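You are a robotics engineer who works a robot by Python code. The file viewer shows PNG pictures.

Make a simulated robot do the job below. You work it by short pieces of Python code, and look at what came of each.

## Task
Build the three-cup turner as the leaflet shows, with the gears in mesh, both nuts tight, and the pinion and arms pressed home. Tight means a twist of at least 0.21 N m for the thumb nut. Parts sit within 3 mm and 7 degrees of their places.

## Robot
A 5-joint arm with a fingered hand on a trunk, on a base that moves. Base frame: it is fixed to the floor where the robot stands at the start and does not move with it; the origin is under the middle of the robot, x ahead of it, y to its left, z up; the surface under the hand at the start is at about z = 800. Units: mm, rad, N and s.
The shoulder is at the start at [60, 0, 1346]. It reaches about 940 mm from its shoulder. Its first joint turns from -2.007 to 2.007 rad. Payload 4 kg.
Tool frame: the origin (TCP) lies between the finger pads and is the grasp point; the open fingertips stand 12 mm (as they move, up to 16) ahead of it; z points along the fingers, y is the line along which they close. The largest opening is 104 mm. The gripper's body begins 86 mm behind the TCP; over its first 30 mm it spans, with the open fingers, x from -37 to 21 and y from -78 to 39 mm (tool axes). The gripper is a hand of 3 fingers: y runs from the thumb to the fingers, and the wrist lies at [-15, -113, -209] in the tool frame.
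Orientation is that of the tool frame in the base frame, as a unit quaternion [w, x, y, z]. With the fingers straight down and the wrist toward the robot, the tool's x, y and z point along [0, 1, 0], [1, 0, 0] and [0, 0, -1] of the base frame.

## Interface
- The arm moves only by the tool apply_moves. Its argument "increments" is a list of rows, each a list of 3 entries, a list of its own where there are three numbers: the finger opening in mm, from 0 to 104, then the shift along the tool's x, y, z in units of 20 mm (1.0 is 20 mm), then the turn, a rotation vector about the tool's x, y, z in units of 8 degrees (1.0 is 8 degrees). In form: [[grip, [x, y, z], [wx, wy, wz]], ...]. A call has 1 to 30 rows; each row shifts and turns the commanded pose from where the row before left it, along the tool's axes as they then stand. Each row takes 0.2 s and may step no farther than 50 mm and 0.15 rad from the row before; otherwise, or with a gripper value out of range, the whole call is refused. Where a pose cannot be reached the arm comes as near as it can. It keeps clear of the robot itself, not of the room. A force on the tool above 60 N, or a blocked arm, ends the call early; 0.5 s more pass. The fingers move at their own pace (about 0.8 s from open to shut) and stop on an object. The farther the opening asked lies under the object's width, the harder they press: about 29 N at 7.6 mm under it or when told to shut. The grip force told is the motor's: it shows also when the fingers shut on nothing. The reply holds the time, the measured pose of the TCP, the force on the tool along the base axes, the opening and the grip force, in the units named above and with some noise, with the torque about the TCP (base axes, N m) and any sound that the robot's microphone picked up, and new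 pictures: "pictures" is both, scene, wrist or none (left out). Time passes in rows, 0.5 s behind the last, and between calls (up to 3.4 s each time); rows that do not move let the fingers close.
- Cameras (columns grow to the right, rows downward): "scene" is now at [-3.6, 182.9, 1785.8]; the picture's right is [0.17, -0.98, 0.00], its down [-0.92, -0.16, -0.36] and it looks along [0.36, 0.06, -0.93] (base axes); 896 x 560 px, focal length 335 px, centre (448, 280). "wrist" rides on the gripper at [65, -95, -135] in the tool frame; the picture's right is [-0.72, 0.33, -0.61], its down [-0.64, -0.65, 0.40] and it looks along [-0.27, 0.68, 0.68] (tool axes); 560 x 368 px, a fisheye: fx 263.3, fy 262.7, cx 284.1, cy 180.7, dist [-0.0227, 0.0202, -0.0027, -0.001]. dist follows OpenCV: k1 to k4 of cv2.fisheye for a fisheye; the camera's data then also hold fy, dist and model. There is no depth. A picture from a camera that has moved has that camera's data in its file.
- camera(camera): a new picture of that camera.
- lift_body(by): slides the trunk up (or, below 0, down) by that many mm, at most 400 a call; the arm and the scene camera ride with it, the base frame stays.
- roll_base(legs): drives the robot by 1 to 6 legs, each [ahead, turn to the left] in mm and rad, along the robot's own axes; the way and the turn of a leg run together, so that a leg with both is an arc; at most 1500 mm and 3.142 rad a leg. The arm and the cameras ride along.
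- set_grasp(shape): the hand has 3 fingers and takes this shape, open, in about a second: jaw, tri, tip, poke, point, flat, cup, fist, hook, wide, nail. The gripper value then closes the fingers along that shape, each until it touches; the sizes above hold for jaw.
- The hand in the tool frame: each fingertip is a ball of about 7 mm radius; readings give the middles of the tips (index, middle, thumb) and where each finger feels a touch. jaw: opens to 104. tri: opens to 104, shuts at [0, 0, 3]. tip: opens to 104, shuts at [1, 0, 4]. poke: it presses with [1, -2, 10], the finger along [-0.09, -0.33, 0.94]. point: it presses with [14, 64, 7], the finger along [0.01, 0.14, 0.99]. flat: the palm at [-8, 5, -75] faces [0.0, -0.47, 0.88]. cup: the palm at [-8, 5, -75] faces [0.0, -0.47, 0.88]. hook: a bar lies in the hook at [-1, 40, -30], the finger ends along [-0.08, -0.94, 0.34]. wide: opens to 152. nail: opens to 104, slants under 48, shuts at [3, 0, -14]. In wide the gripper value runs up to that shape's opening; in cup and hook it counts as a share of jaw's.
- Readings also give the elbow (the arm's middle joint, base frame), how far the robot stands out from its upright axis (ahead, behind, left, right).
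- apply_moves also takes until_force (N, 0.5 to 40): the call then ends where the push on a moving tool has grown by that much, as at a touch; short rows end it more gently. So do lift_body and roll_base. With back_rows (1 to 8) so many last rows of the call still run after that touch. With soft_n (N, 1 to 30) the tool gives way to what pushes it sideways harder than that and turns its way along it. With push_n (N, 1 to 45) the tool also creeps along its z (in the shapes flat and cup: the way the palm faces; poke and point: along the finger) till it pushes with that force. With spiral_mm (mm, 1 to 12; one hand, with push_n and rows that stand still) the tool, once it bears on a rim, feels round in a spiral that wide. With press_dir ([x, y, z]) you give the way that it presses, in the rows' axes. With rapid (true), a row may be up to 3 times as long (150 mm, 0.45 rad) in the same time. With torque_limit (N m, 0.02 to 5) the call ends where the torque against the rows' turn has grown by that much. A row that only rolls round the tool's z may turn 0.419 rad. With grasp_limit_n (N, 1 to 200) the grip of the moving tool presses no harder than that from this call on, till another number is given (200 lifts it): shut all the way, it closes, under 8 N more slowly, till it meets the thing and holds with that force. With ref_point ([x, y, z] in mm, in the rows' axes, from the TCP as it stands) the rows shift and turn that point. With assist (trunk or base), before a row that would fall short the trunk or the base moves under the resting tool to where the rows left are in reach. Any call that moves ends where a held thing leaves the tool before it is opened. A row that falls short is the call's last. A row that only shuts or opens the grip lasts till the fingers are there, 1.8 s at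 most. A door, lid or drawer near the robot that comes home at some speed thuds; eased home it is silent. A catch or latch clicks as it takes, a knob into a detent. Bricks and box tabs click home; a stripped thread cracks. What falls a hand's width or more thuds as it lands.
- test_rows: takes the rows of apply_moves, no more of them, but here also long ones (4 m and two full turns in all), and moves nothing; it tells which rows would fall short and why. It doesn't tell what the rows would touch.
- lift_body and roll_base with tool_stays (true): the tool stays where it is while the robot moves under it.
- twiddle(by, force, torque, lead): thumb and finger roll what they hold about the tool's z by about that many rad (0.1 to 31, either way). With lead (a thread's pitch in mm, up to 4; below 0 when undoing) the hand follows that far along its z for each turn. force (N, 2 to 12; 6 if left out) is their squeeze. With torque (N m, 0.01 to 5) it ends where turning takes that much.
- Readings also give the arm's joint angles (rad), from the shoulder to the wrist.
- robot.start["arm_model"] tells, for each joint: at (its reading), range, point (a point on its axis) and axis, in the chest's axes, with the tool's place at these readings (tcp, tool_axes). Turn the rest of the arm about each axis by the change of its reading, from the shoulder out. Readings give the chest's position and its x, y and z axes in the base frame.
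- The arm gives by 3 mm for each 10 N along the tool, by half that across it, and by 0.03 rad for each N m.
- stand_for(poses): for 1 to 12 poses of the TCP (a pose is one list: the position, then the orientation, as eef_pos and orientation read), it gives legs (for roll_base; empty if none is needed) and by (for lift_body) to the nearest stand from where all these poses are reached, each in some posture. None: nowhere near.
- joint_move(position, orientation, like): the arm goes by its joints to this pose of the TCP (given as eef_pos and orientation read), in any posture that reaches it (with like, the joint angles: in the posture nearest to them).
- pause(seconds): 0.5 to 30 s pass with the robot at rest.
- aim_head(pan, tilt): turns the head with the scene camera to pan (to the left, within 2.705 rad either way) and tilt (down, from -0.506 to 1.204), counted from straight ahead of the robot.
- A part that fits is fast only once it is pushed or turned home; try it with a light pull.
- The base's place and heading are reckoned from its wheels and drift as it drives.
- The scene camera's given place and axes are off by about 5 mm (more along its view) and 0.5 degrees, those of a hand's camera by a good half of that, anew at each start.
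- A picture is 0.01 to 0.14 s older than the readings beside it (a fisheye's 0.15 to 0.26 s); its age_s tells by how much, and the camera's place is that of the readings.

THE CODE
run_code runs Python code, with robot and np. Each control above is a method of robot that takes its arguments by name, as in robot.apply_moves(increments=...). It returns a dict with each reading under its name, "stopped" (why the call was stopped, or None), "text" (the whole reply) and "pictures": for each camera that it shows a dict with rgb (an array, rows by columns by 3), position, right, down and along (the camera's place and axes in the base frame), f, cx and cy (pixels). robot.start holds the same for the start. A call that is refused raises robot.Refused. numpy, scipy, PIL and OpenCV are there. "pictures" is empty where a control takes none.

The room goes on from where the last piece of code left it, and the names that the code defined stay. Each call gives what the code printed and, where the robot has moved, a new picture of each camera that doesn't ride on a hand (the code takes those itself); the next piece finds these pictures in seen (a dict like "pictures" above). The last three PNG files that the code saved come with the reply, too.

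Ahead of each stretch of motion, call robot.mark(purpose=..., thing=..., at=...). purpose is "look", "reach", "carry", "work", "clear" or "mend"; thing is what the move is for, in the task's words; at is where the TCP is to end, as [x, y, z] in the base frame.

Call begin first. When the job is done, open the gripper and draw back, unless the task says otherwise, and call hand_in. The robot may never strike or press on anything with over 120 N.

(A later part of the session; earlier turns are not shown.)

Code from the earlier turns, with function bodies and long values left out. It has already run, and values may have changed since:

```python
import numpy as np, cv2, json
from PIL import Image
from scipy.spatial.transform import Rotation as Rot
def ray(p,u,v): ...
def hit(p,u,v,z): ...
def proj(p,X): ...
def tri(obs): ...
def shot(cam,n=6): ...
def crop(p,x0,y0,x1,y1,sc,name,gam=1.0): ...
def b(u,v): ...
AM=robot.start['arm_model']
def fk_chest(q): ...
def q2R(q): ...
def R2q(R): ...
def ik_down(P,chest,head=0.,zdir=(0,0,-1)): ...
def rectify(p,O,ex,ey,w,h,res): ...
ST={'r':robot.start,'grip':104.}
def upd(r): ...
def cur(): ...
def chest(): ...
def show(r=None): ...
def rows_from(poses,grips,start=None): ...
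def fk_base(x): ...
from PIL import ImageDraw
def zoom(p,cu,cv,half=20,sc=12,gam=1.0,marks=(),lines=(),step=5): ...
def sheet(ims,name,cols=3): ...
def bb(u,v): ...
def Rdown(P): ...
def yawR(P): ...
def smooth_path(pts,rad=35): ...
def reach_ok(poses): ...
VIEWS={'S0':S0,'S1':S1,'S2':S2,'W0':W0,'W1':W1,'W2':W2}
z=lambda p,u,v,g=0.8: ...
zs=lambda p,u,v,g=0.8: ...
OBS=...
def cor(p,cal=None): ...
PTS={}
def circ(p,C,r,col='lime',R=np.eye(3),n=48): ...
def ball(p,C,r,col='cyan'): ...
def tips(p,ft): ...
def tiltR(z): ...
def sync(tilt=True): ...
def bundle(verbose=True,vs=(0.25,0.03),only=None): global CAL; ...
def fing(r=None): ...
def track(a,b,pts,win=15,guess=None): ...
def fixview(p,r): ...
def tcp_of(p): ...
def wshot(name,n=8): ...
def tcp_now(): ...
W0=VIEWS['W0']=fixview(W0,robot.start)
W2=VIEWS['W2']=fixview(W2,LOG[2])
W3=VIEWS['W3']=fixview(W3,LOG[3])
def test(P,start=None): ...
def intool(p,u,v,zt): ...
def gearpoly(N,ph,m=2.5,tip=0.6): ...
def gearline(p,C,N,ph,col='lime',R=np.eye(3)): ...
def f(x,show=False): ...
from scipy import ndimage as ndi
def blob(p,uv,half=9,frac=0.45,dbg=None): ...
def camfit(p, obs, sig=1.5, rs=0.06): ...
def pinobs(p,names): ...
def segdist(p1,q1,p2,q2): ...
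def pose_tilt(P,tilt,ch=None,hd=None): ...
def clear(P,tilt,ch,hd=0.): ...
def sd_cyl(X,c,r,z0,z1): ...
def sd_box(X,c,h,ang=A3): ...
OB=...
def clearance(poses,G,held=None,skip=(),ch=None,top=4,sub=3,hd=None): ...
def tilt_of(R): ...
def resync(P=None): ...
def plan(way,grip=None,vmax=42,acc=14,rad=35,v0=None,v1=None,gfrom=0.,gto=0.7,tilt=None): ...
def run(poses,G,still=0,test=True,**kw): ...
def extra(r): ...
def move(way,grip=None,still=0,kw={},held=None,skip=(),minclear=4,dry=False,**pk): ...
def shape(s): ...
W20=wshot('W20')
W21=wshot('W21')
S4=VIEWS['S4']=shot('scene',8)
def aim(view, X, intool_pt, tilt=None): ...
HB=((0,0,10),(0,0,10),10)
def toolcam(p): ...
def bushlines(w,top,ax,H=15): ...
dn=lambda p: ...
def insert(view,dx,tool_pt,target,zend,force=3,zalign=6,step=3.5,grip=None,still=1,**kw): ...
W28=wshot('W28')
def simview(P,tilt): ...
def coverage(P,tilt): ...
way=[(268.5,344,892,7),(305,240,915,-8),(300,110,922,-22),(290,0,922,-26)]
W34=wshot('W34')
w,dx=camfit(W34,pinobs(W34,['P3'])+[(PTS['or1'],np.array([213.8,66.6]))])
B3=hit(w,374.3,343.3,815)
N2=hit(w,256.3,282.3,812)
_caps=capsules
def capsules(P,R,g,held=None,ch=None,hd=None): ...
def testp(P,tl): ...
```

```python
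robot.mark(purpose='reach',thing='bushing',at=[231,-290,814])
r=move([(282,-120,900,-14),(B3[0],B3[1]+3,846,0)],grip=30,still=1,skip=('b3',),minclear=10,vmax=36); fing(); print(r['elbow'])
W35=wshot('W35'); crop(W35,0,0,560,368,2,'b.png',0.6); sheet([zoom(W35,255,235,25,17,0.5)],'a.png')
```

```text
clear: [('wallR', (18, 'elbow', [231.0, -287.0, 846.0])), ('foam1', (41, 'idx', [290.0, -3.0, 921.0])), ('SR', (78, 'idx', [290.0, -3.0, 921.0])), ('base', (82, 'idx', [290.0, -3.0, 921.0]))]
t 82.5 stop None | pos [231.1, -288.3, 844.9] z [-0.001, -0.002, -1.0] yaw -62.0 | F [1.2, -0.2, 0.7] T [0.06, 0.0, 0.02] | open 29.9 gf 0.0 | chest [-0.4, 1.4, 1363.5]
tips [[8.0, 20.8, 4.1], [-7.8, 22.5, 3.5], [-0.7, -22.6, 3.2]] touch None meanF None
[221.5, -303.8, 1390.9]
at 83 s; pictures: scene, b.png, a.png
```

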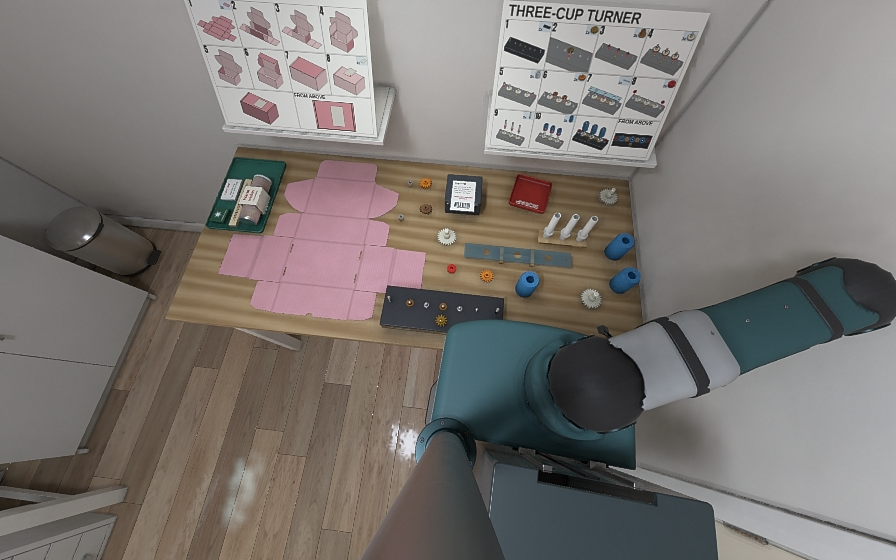

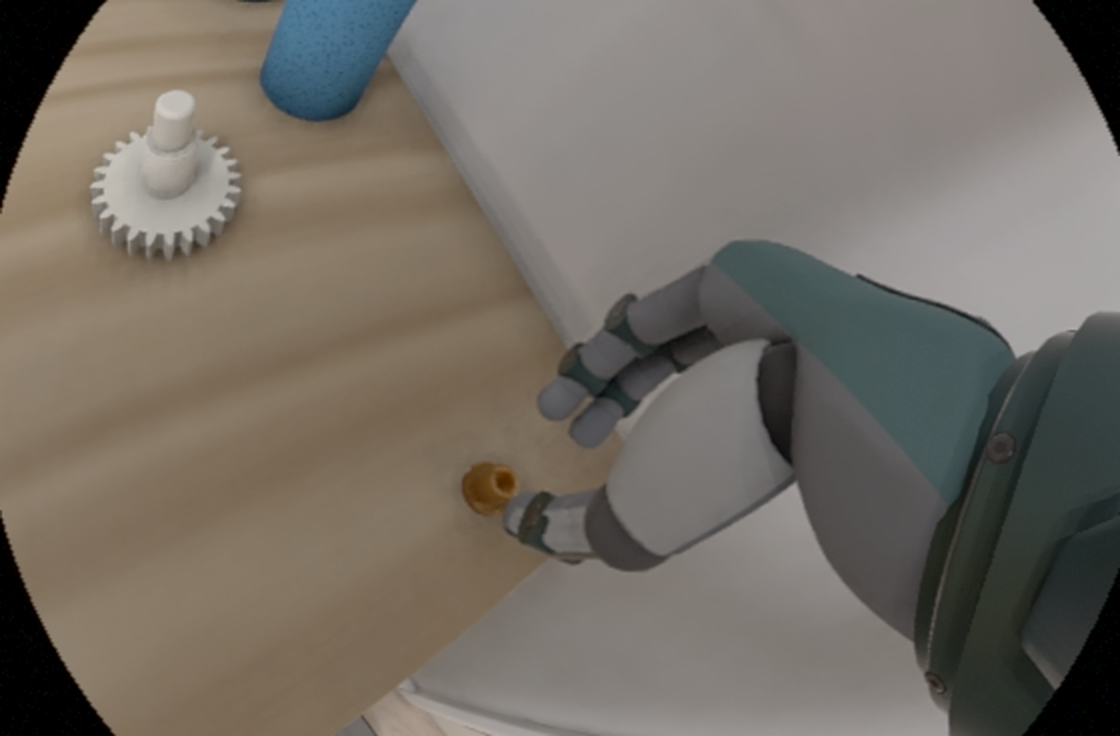

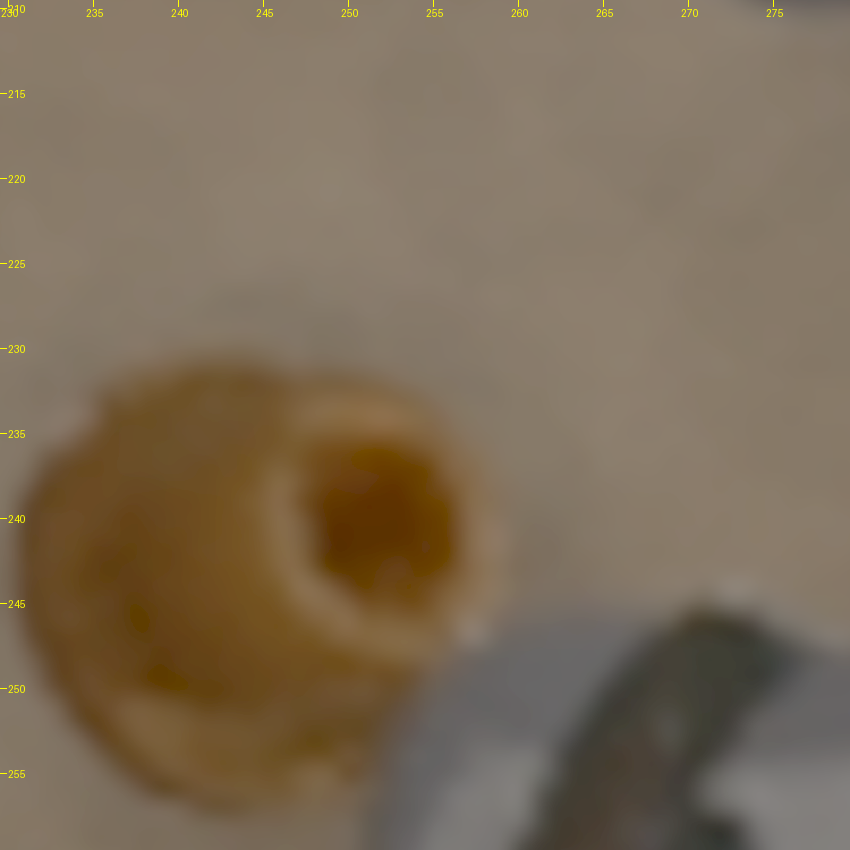

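```python
S6=VIEWS['S6']=shot('scene',12)
X=hit(cor(W35),252,240.4,815.3); print(X)
T=aim(W35,[X[0],X[1],810.5],(0.2,0.7,3.6)); print(T)
r=move([(T[0],T[1],T[2]+14),T],grip=21,vmax=12,acc=6,still=1,skip=('b3',),rad=10); fing()
W36=wshot('W36'); sheet([zoom(W36,276,225,30,14,0.5)],'a.png'); print(proj(cor(W36),X),proj(toolcam(W36),[0.2,0.7,-1.2]))
```

```text
[ 231.03 -285.35  815.3 ]
[ 230.3  -283.8   815.16]
clear: [('wallR', (17, 'elbow', [231.0, -287.0, 843.0])), ('nut2', (151, 'cam', [230.0, -284.0, 815.0])), ('w3', (156, 'palm', [230.0, -284.0, 815.0])), ('foam3', (165, 'idx', [231.0, -287.0, 845.0]))]
t 84.1 stop None | pos [229.1, -285.4, 814.4] z [0.001, 0.002, -1.0] yaw -61.9 | F [0.2, 0.4, -2.0] T [-0.02, 0.0, -0.03] | open 20.9 gf 0.0 | chest [-0.4, 1.3, 1363.5]
tips [[9.2, 16.5, 3.6], [-8.6, 17.8, 3.5], [0.0, -15.8, 3.3]] touch None meanF None
[277.78 225.9 ] [279.55 227.25]
at 84 s; pictures: scene, a.png
```

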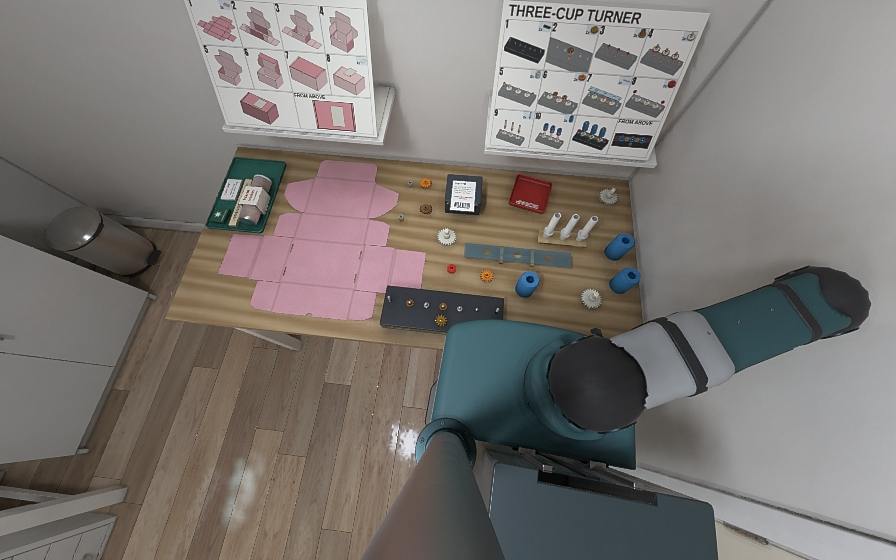

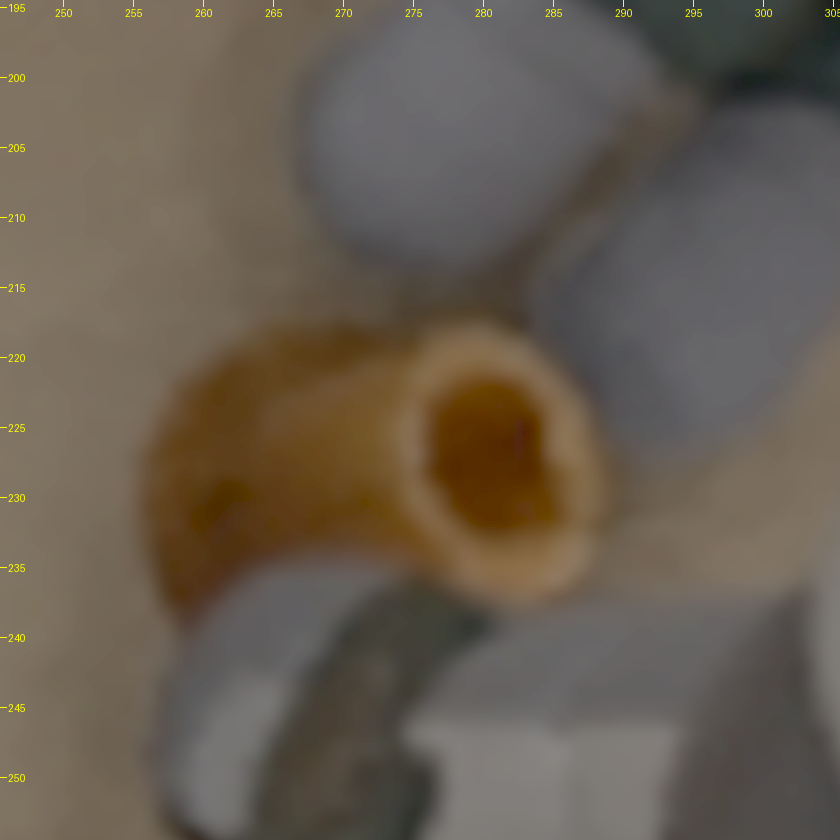

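```python
r=run([ST['cmd']],[0.],still=1,grasp_limit_n=5); fing()
assert r['gripper_force']>3 and r['opening']>3
del OB['b3']
robot.mark(purpose='carry',thing='bushing',at=[279,144.6,861])
T=ST['cmd'][0]
r=move([(T[0]+1,T[1]+2,850),(295,-160,905),(338,0,917),(312,112,915),(281,146,895)],held=HB,still=1,rad=40,vmax=38,minclear=8); fing()
W37=wshot('W37')
w,dx=camfit(W37,pinobs(W37,['P3','I1']))
sheet([zoom(W37,266,234,26,13,0.6,marks=[proj(w,PTS['P3'])])],'a.png'); crop(W37,0,0,560,368,2,'c.png',0.7)
```

```text
t 85.7 stop None | pos [229.0, -285.4, 814.7] z [0.001, 0.002, -1.0] yaw -61.9 | F [-0.4, -0.1, 0.6] T [-0.01, 0.03, 0.0] | open 9.1 gf 3.3 | chest [-0.4, 1.4, 1363.5]
tips [[9.2, 10.1, 3.6], [-8.9, 12.3, 4.4], [-0.5, -12.4, 2.5]] touch [[2.9, 7.1, 3.9], [-4.2, 9.6, 11.0], [-0.9, -5.9, 4.3]] meanF [0.22, 0.07, 0.25]
clear: [('pins', (12, 'held', [281.0, 146.0, 895.0])), ('wallR', (17, 'elbow', [230.0, -284.0, 818.0])), ('foam1', (22, 'idx', [333.0, -11.0, 916.0])), ('SR', (25, 'held', [308.0, 108.0, 911.0]))]
t 89.4 stop None | pos [281.6, 144.6, 894.1] z [0.003, 0.005, -1.0] yaw 29.5 | F [-0.8, -0.1, -0.2] T [0.01, 0.01, 0.05] | open 6.3 gf 3.4 | chest [-0.3, 1.5, 1363.5]
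tips [[9.5, 9.1, 4.0], [-8.9, 11.1, 3.4], [-0.1, -10.7, 2.3]] touch [[3.4, 6.7, 3.6], [-5.2, 7.8, 3.7], [-1.0, -4.3, 2.8]] meanF None
P3 [249.71 240.69] 9.5; I1 [170.64  83.83] 6.8; cam shift [-0.21 -0.71  0.57 -0.02 -0.    0.03] res px [ 0.2 -0.1 -0.2  0.1]
at 89 s; pictures: scene, a.png, c.png
```

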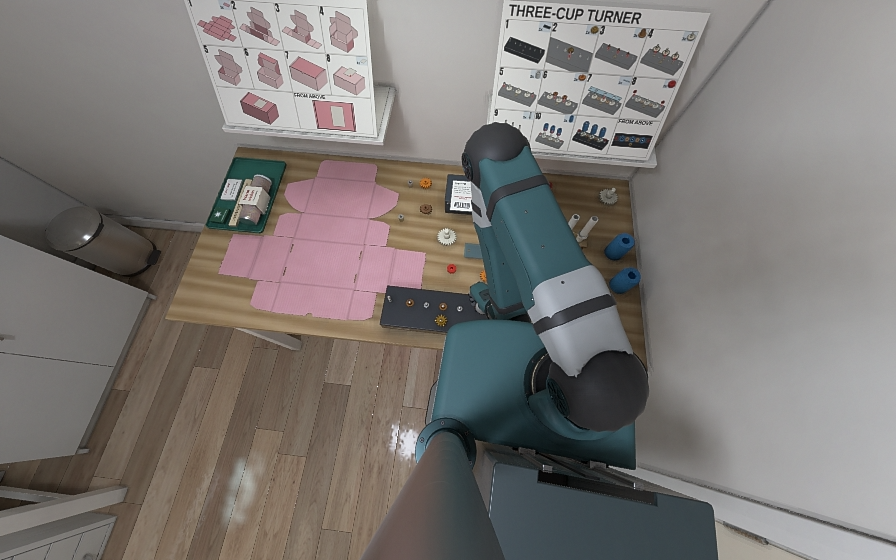

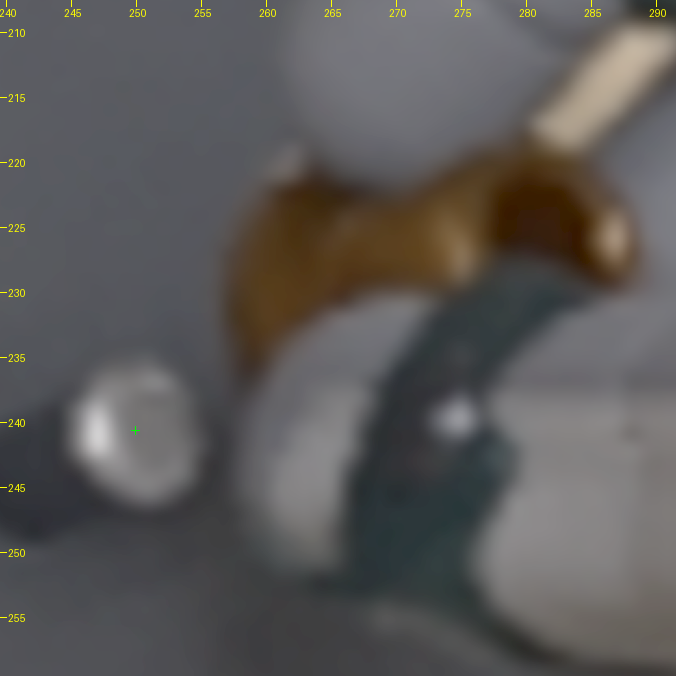

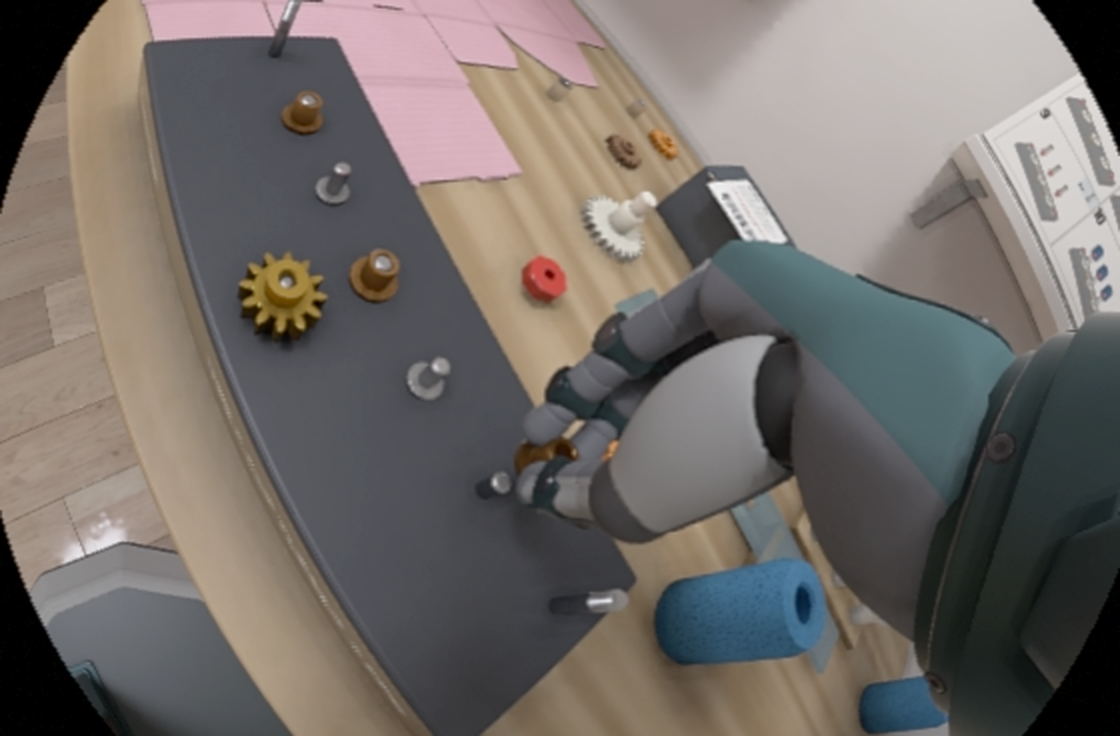

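```python
top=intool(W37,281.4,226.5,-1.2); BT=top+15*dn(W37)+[0,-0.3,0]; print(BT)
a=zoom(W37,266,234,26,13,0.6,lines=bushlines(toolcam(W37),top,dn(W37)))
r=insert(W37,dx,BT,PTS['P3'],845.5); fing()
W38=wshot('W38'); w,dx=camfit(W38,pinobs(W38,['I1'])); print(W38['P']+dx[:3]+W38['R']@BT)
sheet([a,zoom(W38,266,228,26,13,0.6,marks=[proj(w,PTS['P3'])])],'a.png')
```

```text
[-0.91  1.82 13.8 ]
bore [283.43 144.07 880.8 ] delta [ -4.26   0.51 -19.52]
t 92.0 stop None | pos [277.4, 144.4, 859.6] z [0.004, 0.002, -1.0] yaw 30.5 | F [0.2, 0.2, 2.3] T [-0.02, -0.03, 0.04] | open 7.7 gf 4.7 | chest [-0.5, 1.5, 1363.5]
tips [[9.5, 9.1, 4.0], [-8.5, 11.3, 2.8], [-0.1, -10.7, 2.3]] touch [[4.1, 6.7, 6.2], [-6.0, 8.1, 5.5], [-2.0, -5.2, 3.3]] meanF None
I1 [191.98  58.39] 7.4; cam shift [ 0.3   1.3   1.67  0.01 -0.01  0.  ] res px [ 0. -0.]
[279.76 145.99 847.52]
at 92 s; pictures: scene, a.png
```

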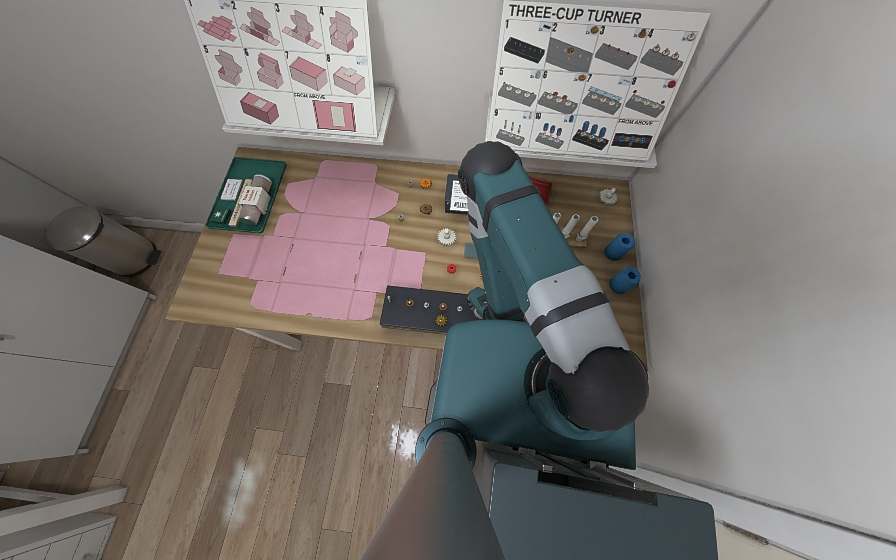

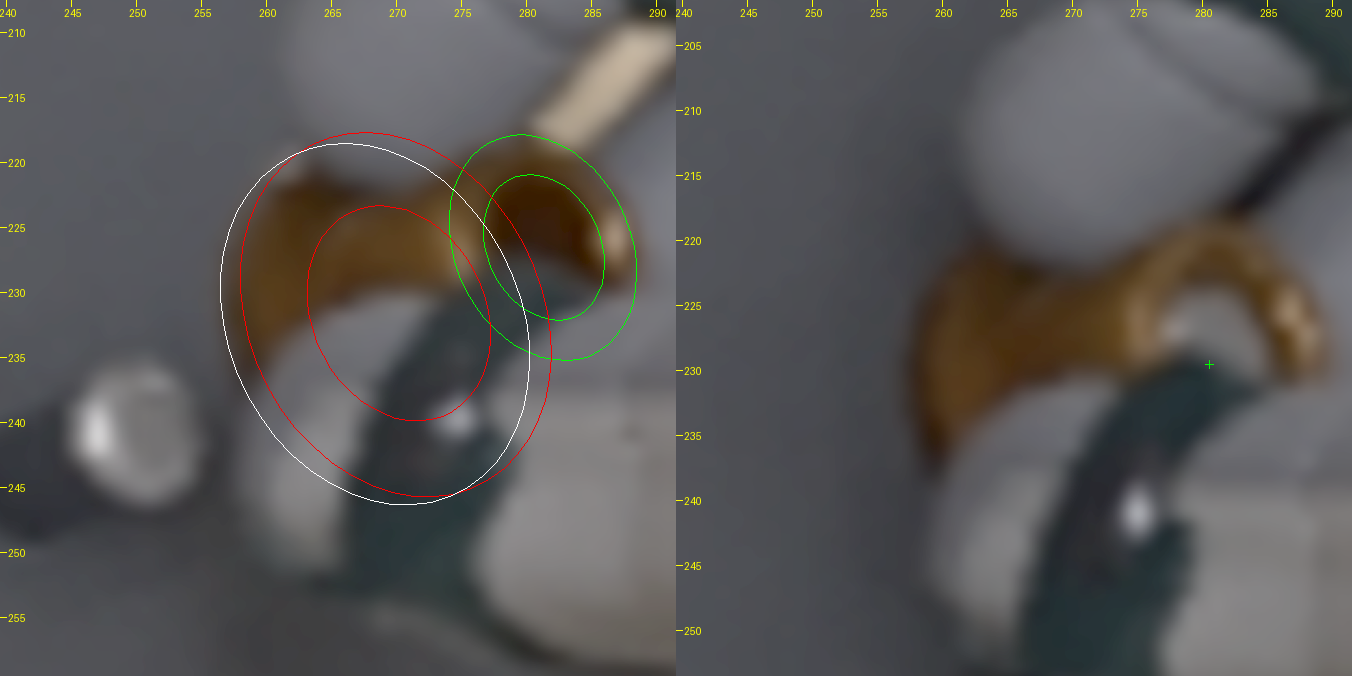

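```python
sheet([zoom(W3,42,105,55,7,0.9),zoom(W35,83,88,50,8,0.8)],'a.png')
def topview(p,C,half=40,res=0.12,gam=0.8):
    im=rectify(p,(C[0]+half,C[1]+half,C[2]),(0,-1,0),(-1,0,0),2*half,2*half,res); return Image.fromarray((255*(im/255.)**gam).astype(np.uint8))
def phase(p,C,N,rr,refine=2.0,mask=None,chan=None):
    # tooth phase (deg, direction of a tooth) from the N-th harmonic on the ring rr; centre refined
    a=np.linspace(0,2*np.pi,720,endpoint=False); g=p['rgb'].astype(np.float32); g=g.mean(2) if chan is None else g@np.array(chan,np.float32)
    m=np.ones(720) if mask is None else mask(np.degrees(a)).astype(float)
    def harm(c):
        tot=0
        for r_ in rr:
            uv=proj(p,np.c_[c[0]+r_*np.cos(a),c[1]+r_*np.sin(a),0*a+C[2]]); v=ndi.map_coordinates(g,[uv[:,1],uv[:,0]],order=1)
            v=v-ndi.uniform_filter1d(v,720//N,mode='wrap'); tot=tot+(m*v*np.exp(1j*N*a)).sum()/m.sum()
        return tot/len(rr)
    c=np.array(C[:2],float)
    if refine:
        gs=np.arange(-refine,refine+.01,0.25); c=max((c+[i,j] for i in gs for j in gs),key=lambda q:abs(harm(q)))
    h=harm(c); return round(np.degrees(np.angle(h))/N%(360/N),1),c,round(abs(h),1)
for v,pn in((W20,['P1','I1','P2','P3']),(W37,['P3','I1'])):
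    w,_=camfit(v,pinobs(v,pn)); print('pinion',phase(w,(229.6,242.6,859),12,(14.5,15.5,16.3),chan=(1,0,-1)))
OBS['w3']={'W35':(87.3,51.5),'S6':(595,293.5)}
sheet([z(W35,87,52),zoom(S6,592,297,14,10),zoom(S6,608,195,14,10),z(W21,392,255),z(W34,465,89)],'b.png',5)
```

```text
P1 [195.61 122.62] 7.3; I1 [210.74 171.15] 8.1; P2 [227.55 230.63] 9.0; P3 [272.89 346.3 ] 8.6; cam shift [-2.52  0.62 -1.19  0.02  0.02 -0.03] res px [ 0.1 -0.1  0.1  0.   0.   0.  -0.2  0.1]
pinion (np.float64(6.7), array([229.1 , 242.35]), np.float64(18.4))
P3 [249.71 240.69] 9.5; I1 [170.64  83.83] 6.8; cam shift [-0.21 -0.71  0.57 -0.02 -0.    0.03] res px [ 0.2 -0.1 -0.2  0.1]
pinion (np.float64(6.8), array([229.35, 242.6 ]), np.float64(16.4))
at 92 s; pictures: a.png, b.png
```

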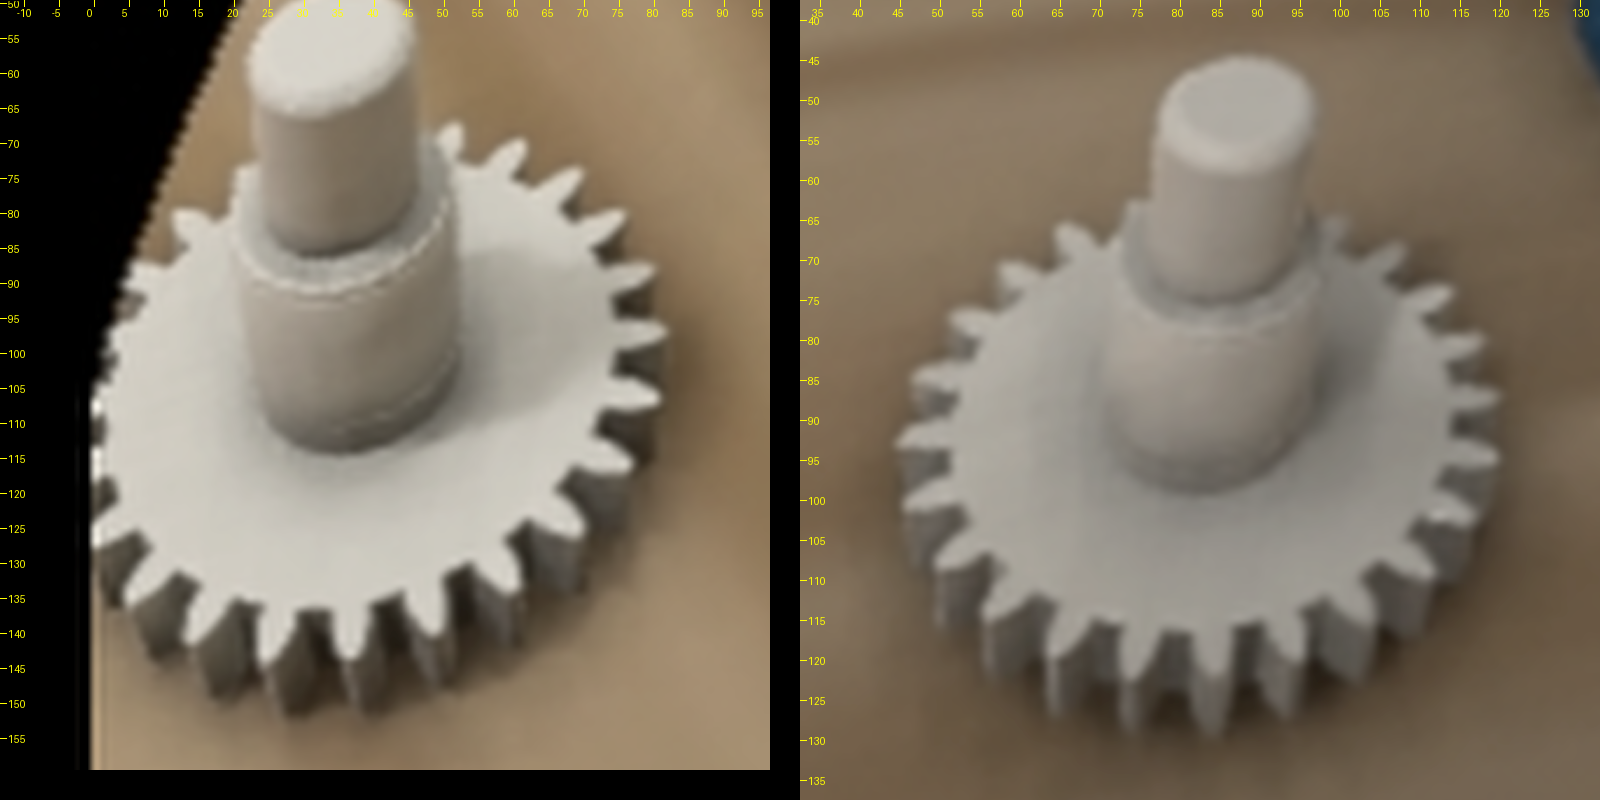

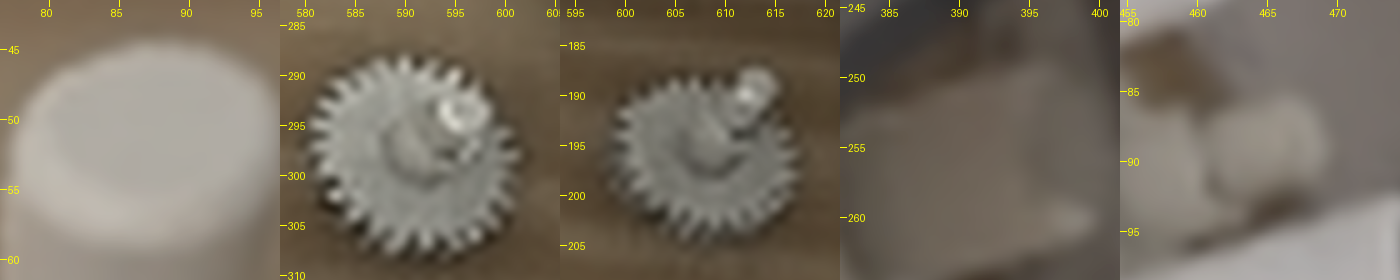

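```python
OBS['w3']={'W35':(87.4,50.3),'S6':(595.7,293.5)}; OBS['w2']={'S6':(613,189.4),'W34':(468,88.6)}
for n in('w3','w2'): print(n,tri([(cor(VIEWS[v]),*uv) for v,uv in OBS[n].items()]))
def yaw_at(P):
    R=pose_tilt(P,0); return np.degrees(np.arctan2(R[1,1],R[0,1]))
def white_phase(w,top,zf=810.,rr=(29,30,31),refine=3,N=24,chan=(0,0.3,1)):
    d=np.array(w['position'])[:2]-np.array(top[:2]); az=np.degrees(np.arctan2(d[1],d[0]))
    near=lambda a: np.cos(np.radians(a-az))>-0.75
    return phase(w,(top[0],top[1],zf),N,rr,refine,near,chan)
y2=yaw_at(PTS['P2']); ims=[]
w3top=hit(cor(W35),87.4,50.3,847); w2top=hit(cor(S6),613,189.4,847); print(w3top,w2top)
for n,v,top in(('w1',W2,PTS['wtop']),('w1',W3,PTS['wtop']),('w1',W0,PTS['wtop']),('w3',W35,w3top),('w2',W21,w2top),('w2',W28,w2top)):
    ph,c,amp=white_phase(cor(v),top); print(n,ph,c,amp,'at P2:',round((ph+y2-yaw_at(c))%15,1),'want 8.6')
    im=topview(cor(v),(c[0],c[1],810),38,0.17); d=ImageDraw.Draw(im); g=gearpoly(24,np.radians(ph)); d.line([((38-y_)/0.17,(38-x_)/0.17) for x_,y_ in g],fill='red'); ims.append(im)
sheet(ims,'a.png')
```

```text
w3 (array([ 390.76, -203.76,  850.27]), [array([ 0.3, -0.2]), array([-0.1,  0. ])])
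w2 (array([ 774.01, -254.93,  858.41]), [array([0.4, 0.3]), array([-0.2, -0.7])])
[ 394.35 -204.38  847.  ] [ 784.4  -258.86  847.  ]
w1 3.8 [532.58 276.84] 45.8 at P2: 6.1 want 8.6
w1 4.5 [529.33 277.84] 37.7 at P2: 6.6 want 8.6
w1 4.4 [530.08 277.09] 28.5 at P2: 6.6 want 8.6
w3 7.8 [ 391.35 -204.13] 24.5 at P2: 12.7 want 8.6
w2 7.6 [ 783.65 -260.61] 3.4 at P2: 14.6 want 8.6
w2 6.9 [ 783.9  -256.86] 3.6 at P2: 13.6 want 8.6
at 92 s; pictures: a.png
```

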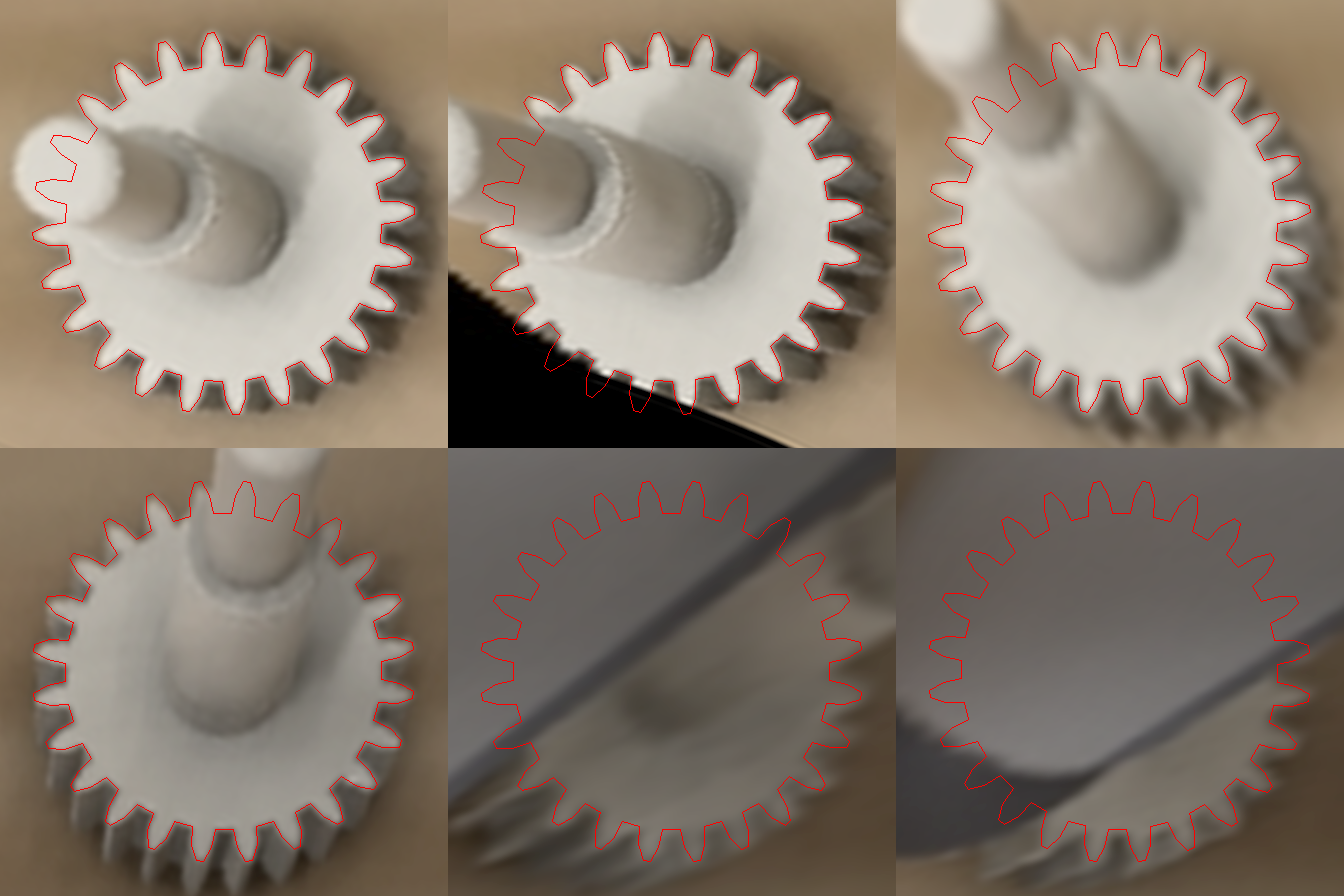

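```python
AXR=np.array(AM['tool_axes'])@np.array(AM['axis'][6]); AXR/=np.linalg.norm(AXR); WRT=np.array(AM['tool_axes'])@(np.array(AM['point'][5])-np.array(AM['tcp'])); print(AXR,WRT)
def pose_tilt(P,tilt,ch=None,hd=None,roll=None):
    roll=ST.get('roll',0.) if roll is None else roll
    c,h=chest(); c=c if ch is None else np.array(ch,float); h=h if hd is None else hd
    sh=c[:2]+60*np.array([np.cos(h),np.sin(h)]); d=np.array(P[:2])-sh; t=np.radians(tilt)
    R0=np.c_[[0,1,0],[np.cos(t),0,np.sin(t)],[np.sin(t),0,-np.cos(t)]]@Rot.from_rotvec(AXR*np.radians(roll)).as_matrix()
    off=-(R0@np.array([-15,WRT[1],WRT[2]]))[1]
    a=np.arctan2(d[1],d[0])-np.arcsin(off/np.linalg.norm(d))
    return Rot.from_euler('z',a).as_matrix()@R0
def tilt_of(R):
    a=R@AXR; n=np.array([R[0,1],R[1,1]]); rad=np.hypot(a[0],a[1])
    return np.degrees(np.arctan2(rad,-a[2])-np.arctan2(AXR[1],AXR[2]))
def yaw_of(R): return np.degrees(np.arctan2(-R[0,0],R[1,0]))
for ro in(0,3,-3): Rr=pose_tilt(PTS['P2'],0,roll=ro); print(ro,yaw_of(Rr),Rr[:,2].round(3).tolist(),tilt_of(Rr))
OB['w3']=('c',(391.5,-204),12,800,848); OB['w2']=('c',(784,-259),12,800,848)
robot.mark(purpose='clear',thing='bushing',at=[280,146,890])
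r=run([ST['cmd']],[24.])
robot.mark(purpose='reach',thing='big gear',at=[531,278,843.5])
r=move([(279,145,892),(400,215,900),(530,277,878)],grip=32,still=1,skip=('base','pins','bushes'),minclear=8); fing()
W39=wshot('W39'); sheet([zoom(W39,245,245,55,10,0.9)],'a.png')
```

```text
[-0.   0.6  0.8] [ -15.07 -113.49 -209.17]
0 45.961363995082266 [0.0, 0.0, -1.0] 1.85742020703677e-07
3 43.24214436023708 [-0.022, 0.022, -1.0] 1.85742020703677e-07
-3 48.68778115025363 [0.023, -0.021, -1.0] 1.8574202706478636e-07
t 93.3 stop None | pos [276.6, 145.2, 859.3] z [0.003, 0.001, -1.0] yaw 30.5 | F [0.1, -0.3, -0.1] T [0.0, 0.01, 0.01] | open 23.4 gf 0.0 | chest [-0.4, 1.6, 1363.5]
clear: [('w1', (20, 'idx', [528.0, 276.0, 878.0])), ('labelbox', (25, 'mid', [530.0, 277.0, 878.0])), ('SR', (36, 'thumb2', [277.0, 146.0, 863.0])), ('plate', (63, 'thumb', [479.0, 253.0, 887.0]))]
t 95.9 stop None | pos [531.4, 276.0, 878.0] z [-0.004, -0.002, -1.0] yaw 28.9 | F [-0.5, 1.1, 0.6] T [-0.01, -0.01, 0.0] | open 31.5 gf 0.1 | chest [-0.4, 1.6, 1363.5]
tips [[9.2, 23.3, 4.2], [-9.4, 23.4, 4.4], [-0.4, -23.9, 3.2]] touch None meanF None
at 96 s; pictures: scene, a.png
```

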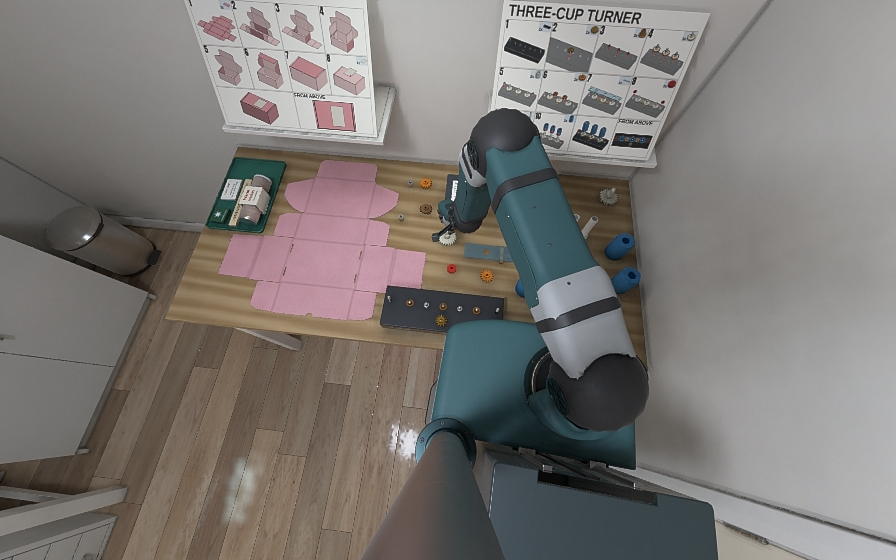

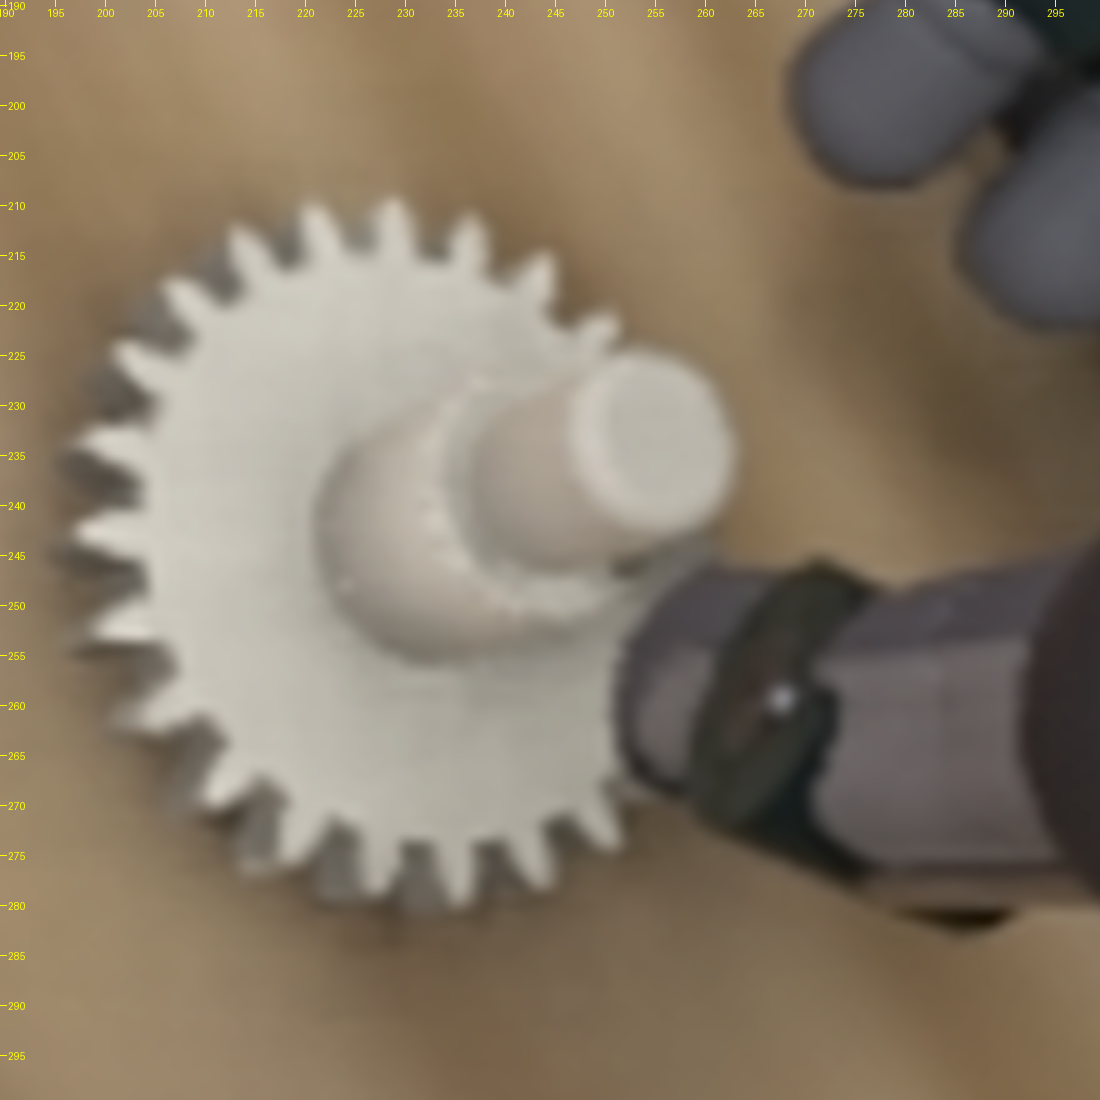

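```python
w=cor(W39); top=hit(w,255.6,233.3,848); ph,c,amp=white_phase(w,top); print(top,ph,c,amp)
zs_=np.arange(840,856,.25); H=min(zs_,key=lambda z_:np.linalg.norm(hit(w,255.6,233.3,z_)[:2]-c)); print('top z',H,hit(w,255.6,233.3,H))
a=zoom(W39,235,245,42,10,0.9,lines=[circ(w,[*c,H],6.7),circ(w,[*c,H-19],7,'red'),circ(w,[*c,H-19],10,'red'),circ(w,[*c,810],10,'red'),gearline(w,[*c,810],24,np.radians(ph),'blue'),gearline(w,[*c,800],24,np.radians(ph),'black')])
X=np.array([*c,H-9.]); T=aim(W39,X,(0.2,0.7,3.6)); print(T)
r=move([(T[0],T[1],T[2]+18),T],grip=23,vmax=14,acc=7,still=1,skip=('w1',),rad=10); fing()
W40=wshot('W40'); sheet([a,zoom(W40,262,230,42,10,0.9,marks=[proj(cor(W40),[*c,H])])],'a.png')
```

```text
[534.81 279.3  848.  ] 4.1 [533.81 279.55] 27.3
top z 849.5 [533.71 279.37 849.5 ]
[531.91 280.14 843.98]
clear: [('labelbox', (13, 'mid', [532.0, 280.0, 844.0])), ('plate', (56, 'thumb', [532.0, 280.0, 844.0])), ('sp2', (136, 'idx', [532.0, 280.0, 845.0])), ('shelf', (144, 'roll', [530.0, 277.0, 877.0]))]
t 97.5 stop None | pos [533.1, 279.5, 845.3] z [-0.003, -0.001, -1.0] yaw 28.9 | F [0.1, 0.5, 0.2] T [0.02, -0.02, 0.02] | open 24.4 gf 0.1 | chest [-0.3, 1.6, 1363.5]
tips [[9.0, 17.7, 3.3], [-9.4, 18.1, 3.9], [-0.3, -16.6, 1.8]] touch None meanF None
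at 97 s; pictures: scene, a.png
```

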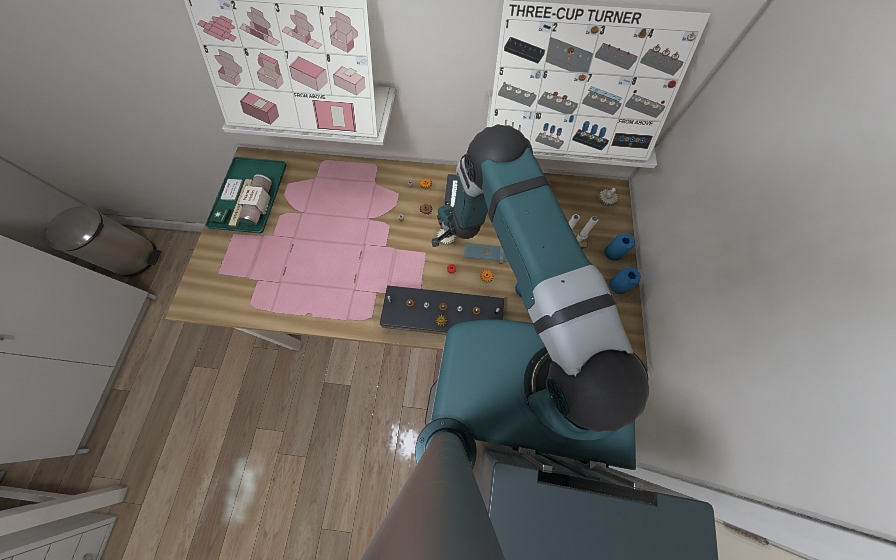

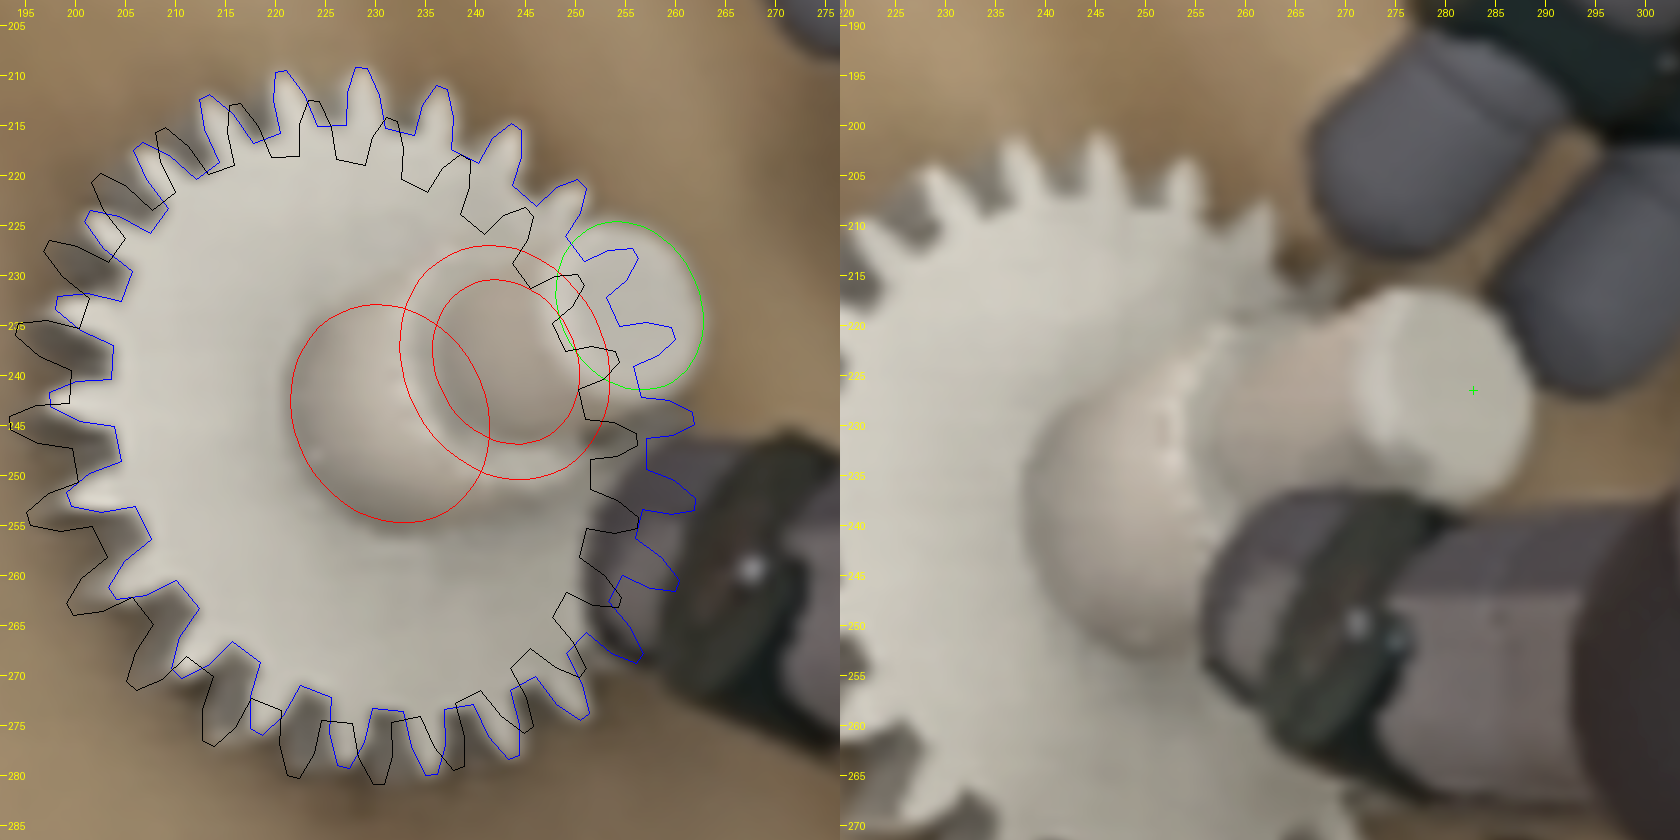

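```python
print(intool(W40,280.3,227,-2.7)); print(white_phase(cor(W40),hit(cor(W40),280.3,227,847.8),808))
r=run([ST['cmd']],[0.],still=1,grasp_limit_n=8); fing()
W41=wshot('W41'); print(white_phase(cor(W41),hit(cor(W41),280.3,227,847.8),808))
robot.mark(purpose='carry',thing='big gear',at=[274,245,894])
P,R=ST['cmd']
r=run([(P+[-.15*k,-.1*k,k],pose_tilt(P+[-.15*k,-.1*k,k],0)) for k in(4,12,22)],[0.]*3,still=0); fing()
W42=wshot('W42'); sheet([zoom(W41,252,235,48,8,0.9),zoom(W42,252,235,48,8,0.9)],'a.png')
```

```text
[ 0.51  0.15 -2.7 ]
(np.float64(3.9), array([533.64, 280.24]), np.float64(26.1))
t 98.8 stop None | pos [533.0, 279.4, 845.3] z [-0.004, -0.002, -1.0] yaw 28.9 | F [0.4, -0.4, 0.6] T [0.04, -0.04, 0.02] | open 4.4 gf 5.5 | chest [-0.3, 1.6, 1363.4]
tips [[9.1, 10.7, 4.3], [-9.1, 8.0, 3.7], [-0.4, -12.7, 3.1]] touch [[5.4, 5.8, 4.7], [-4.4, 4.0, 4.1], [0.9, -7.4, 3.5]] meanF [0.14, -0.08, 0.52]
(np.float64(4.2), array([533.28, 280.38]), np.float64(27.7))
t 99.8 stop None | pos [528.9, 277.1, 866.1] z [-0.003, -0.001, -1.0] yaw 28.9 | F [0.1, 0.8, 0.0] T [0.03, -0.01, 0.03] | open 2.8 gf 7.4 | chest [-0.5, 1.5, 1363.4]
tips [[9.8, 10.3, 5.1], [-9.0, 6.3, 4.2], [-0.4, -12.7, 3.1]] touch [[6.3, 6.3, 5.1], [-4.6, 4.4, 3.6], [0.7, -6.7, 3.0]] meanF None
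at 100 s; pictures: scene, a.png
```

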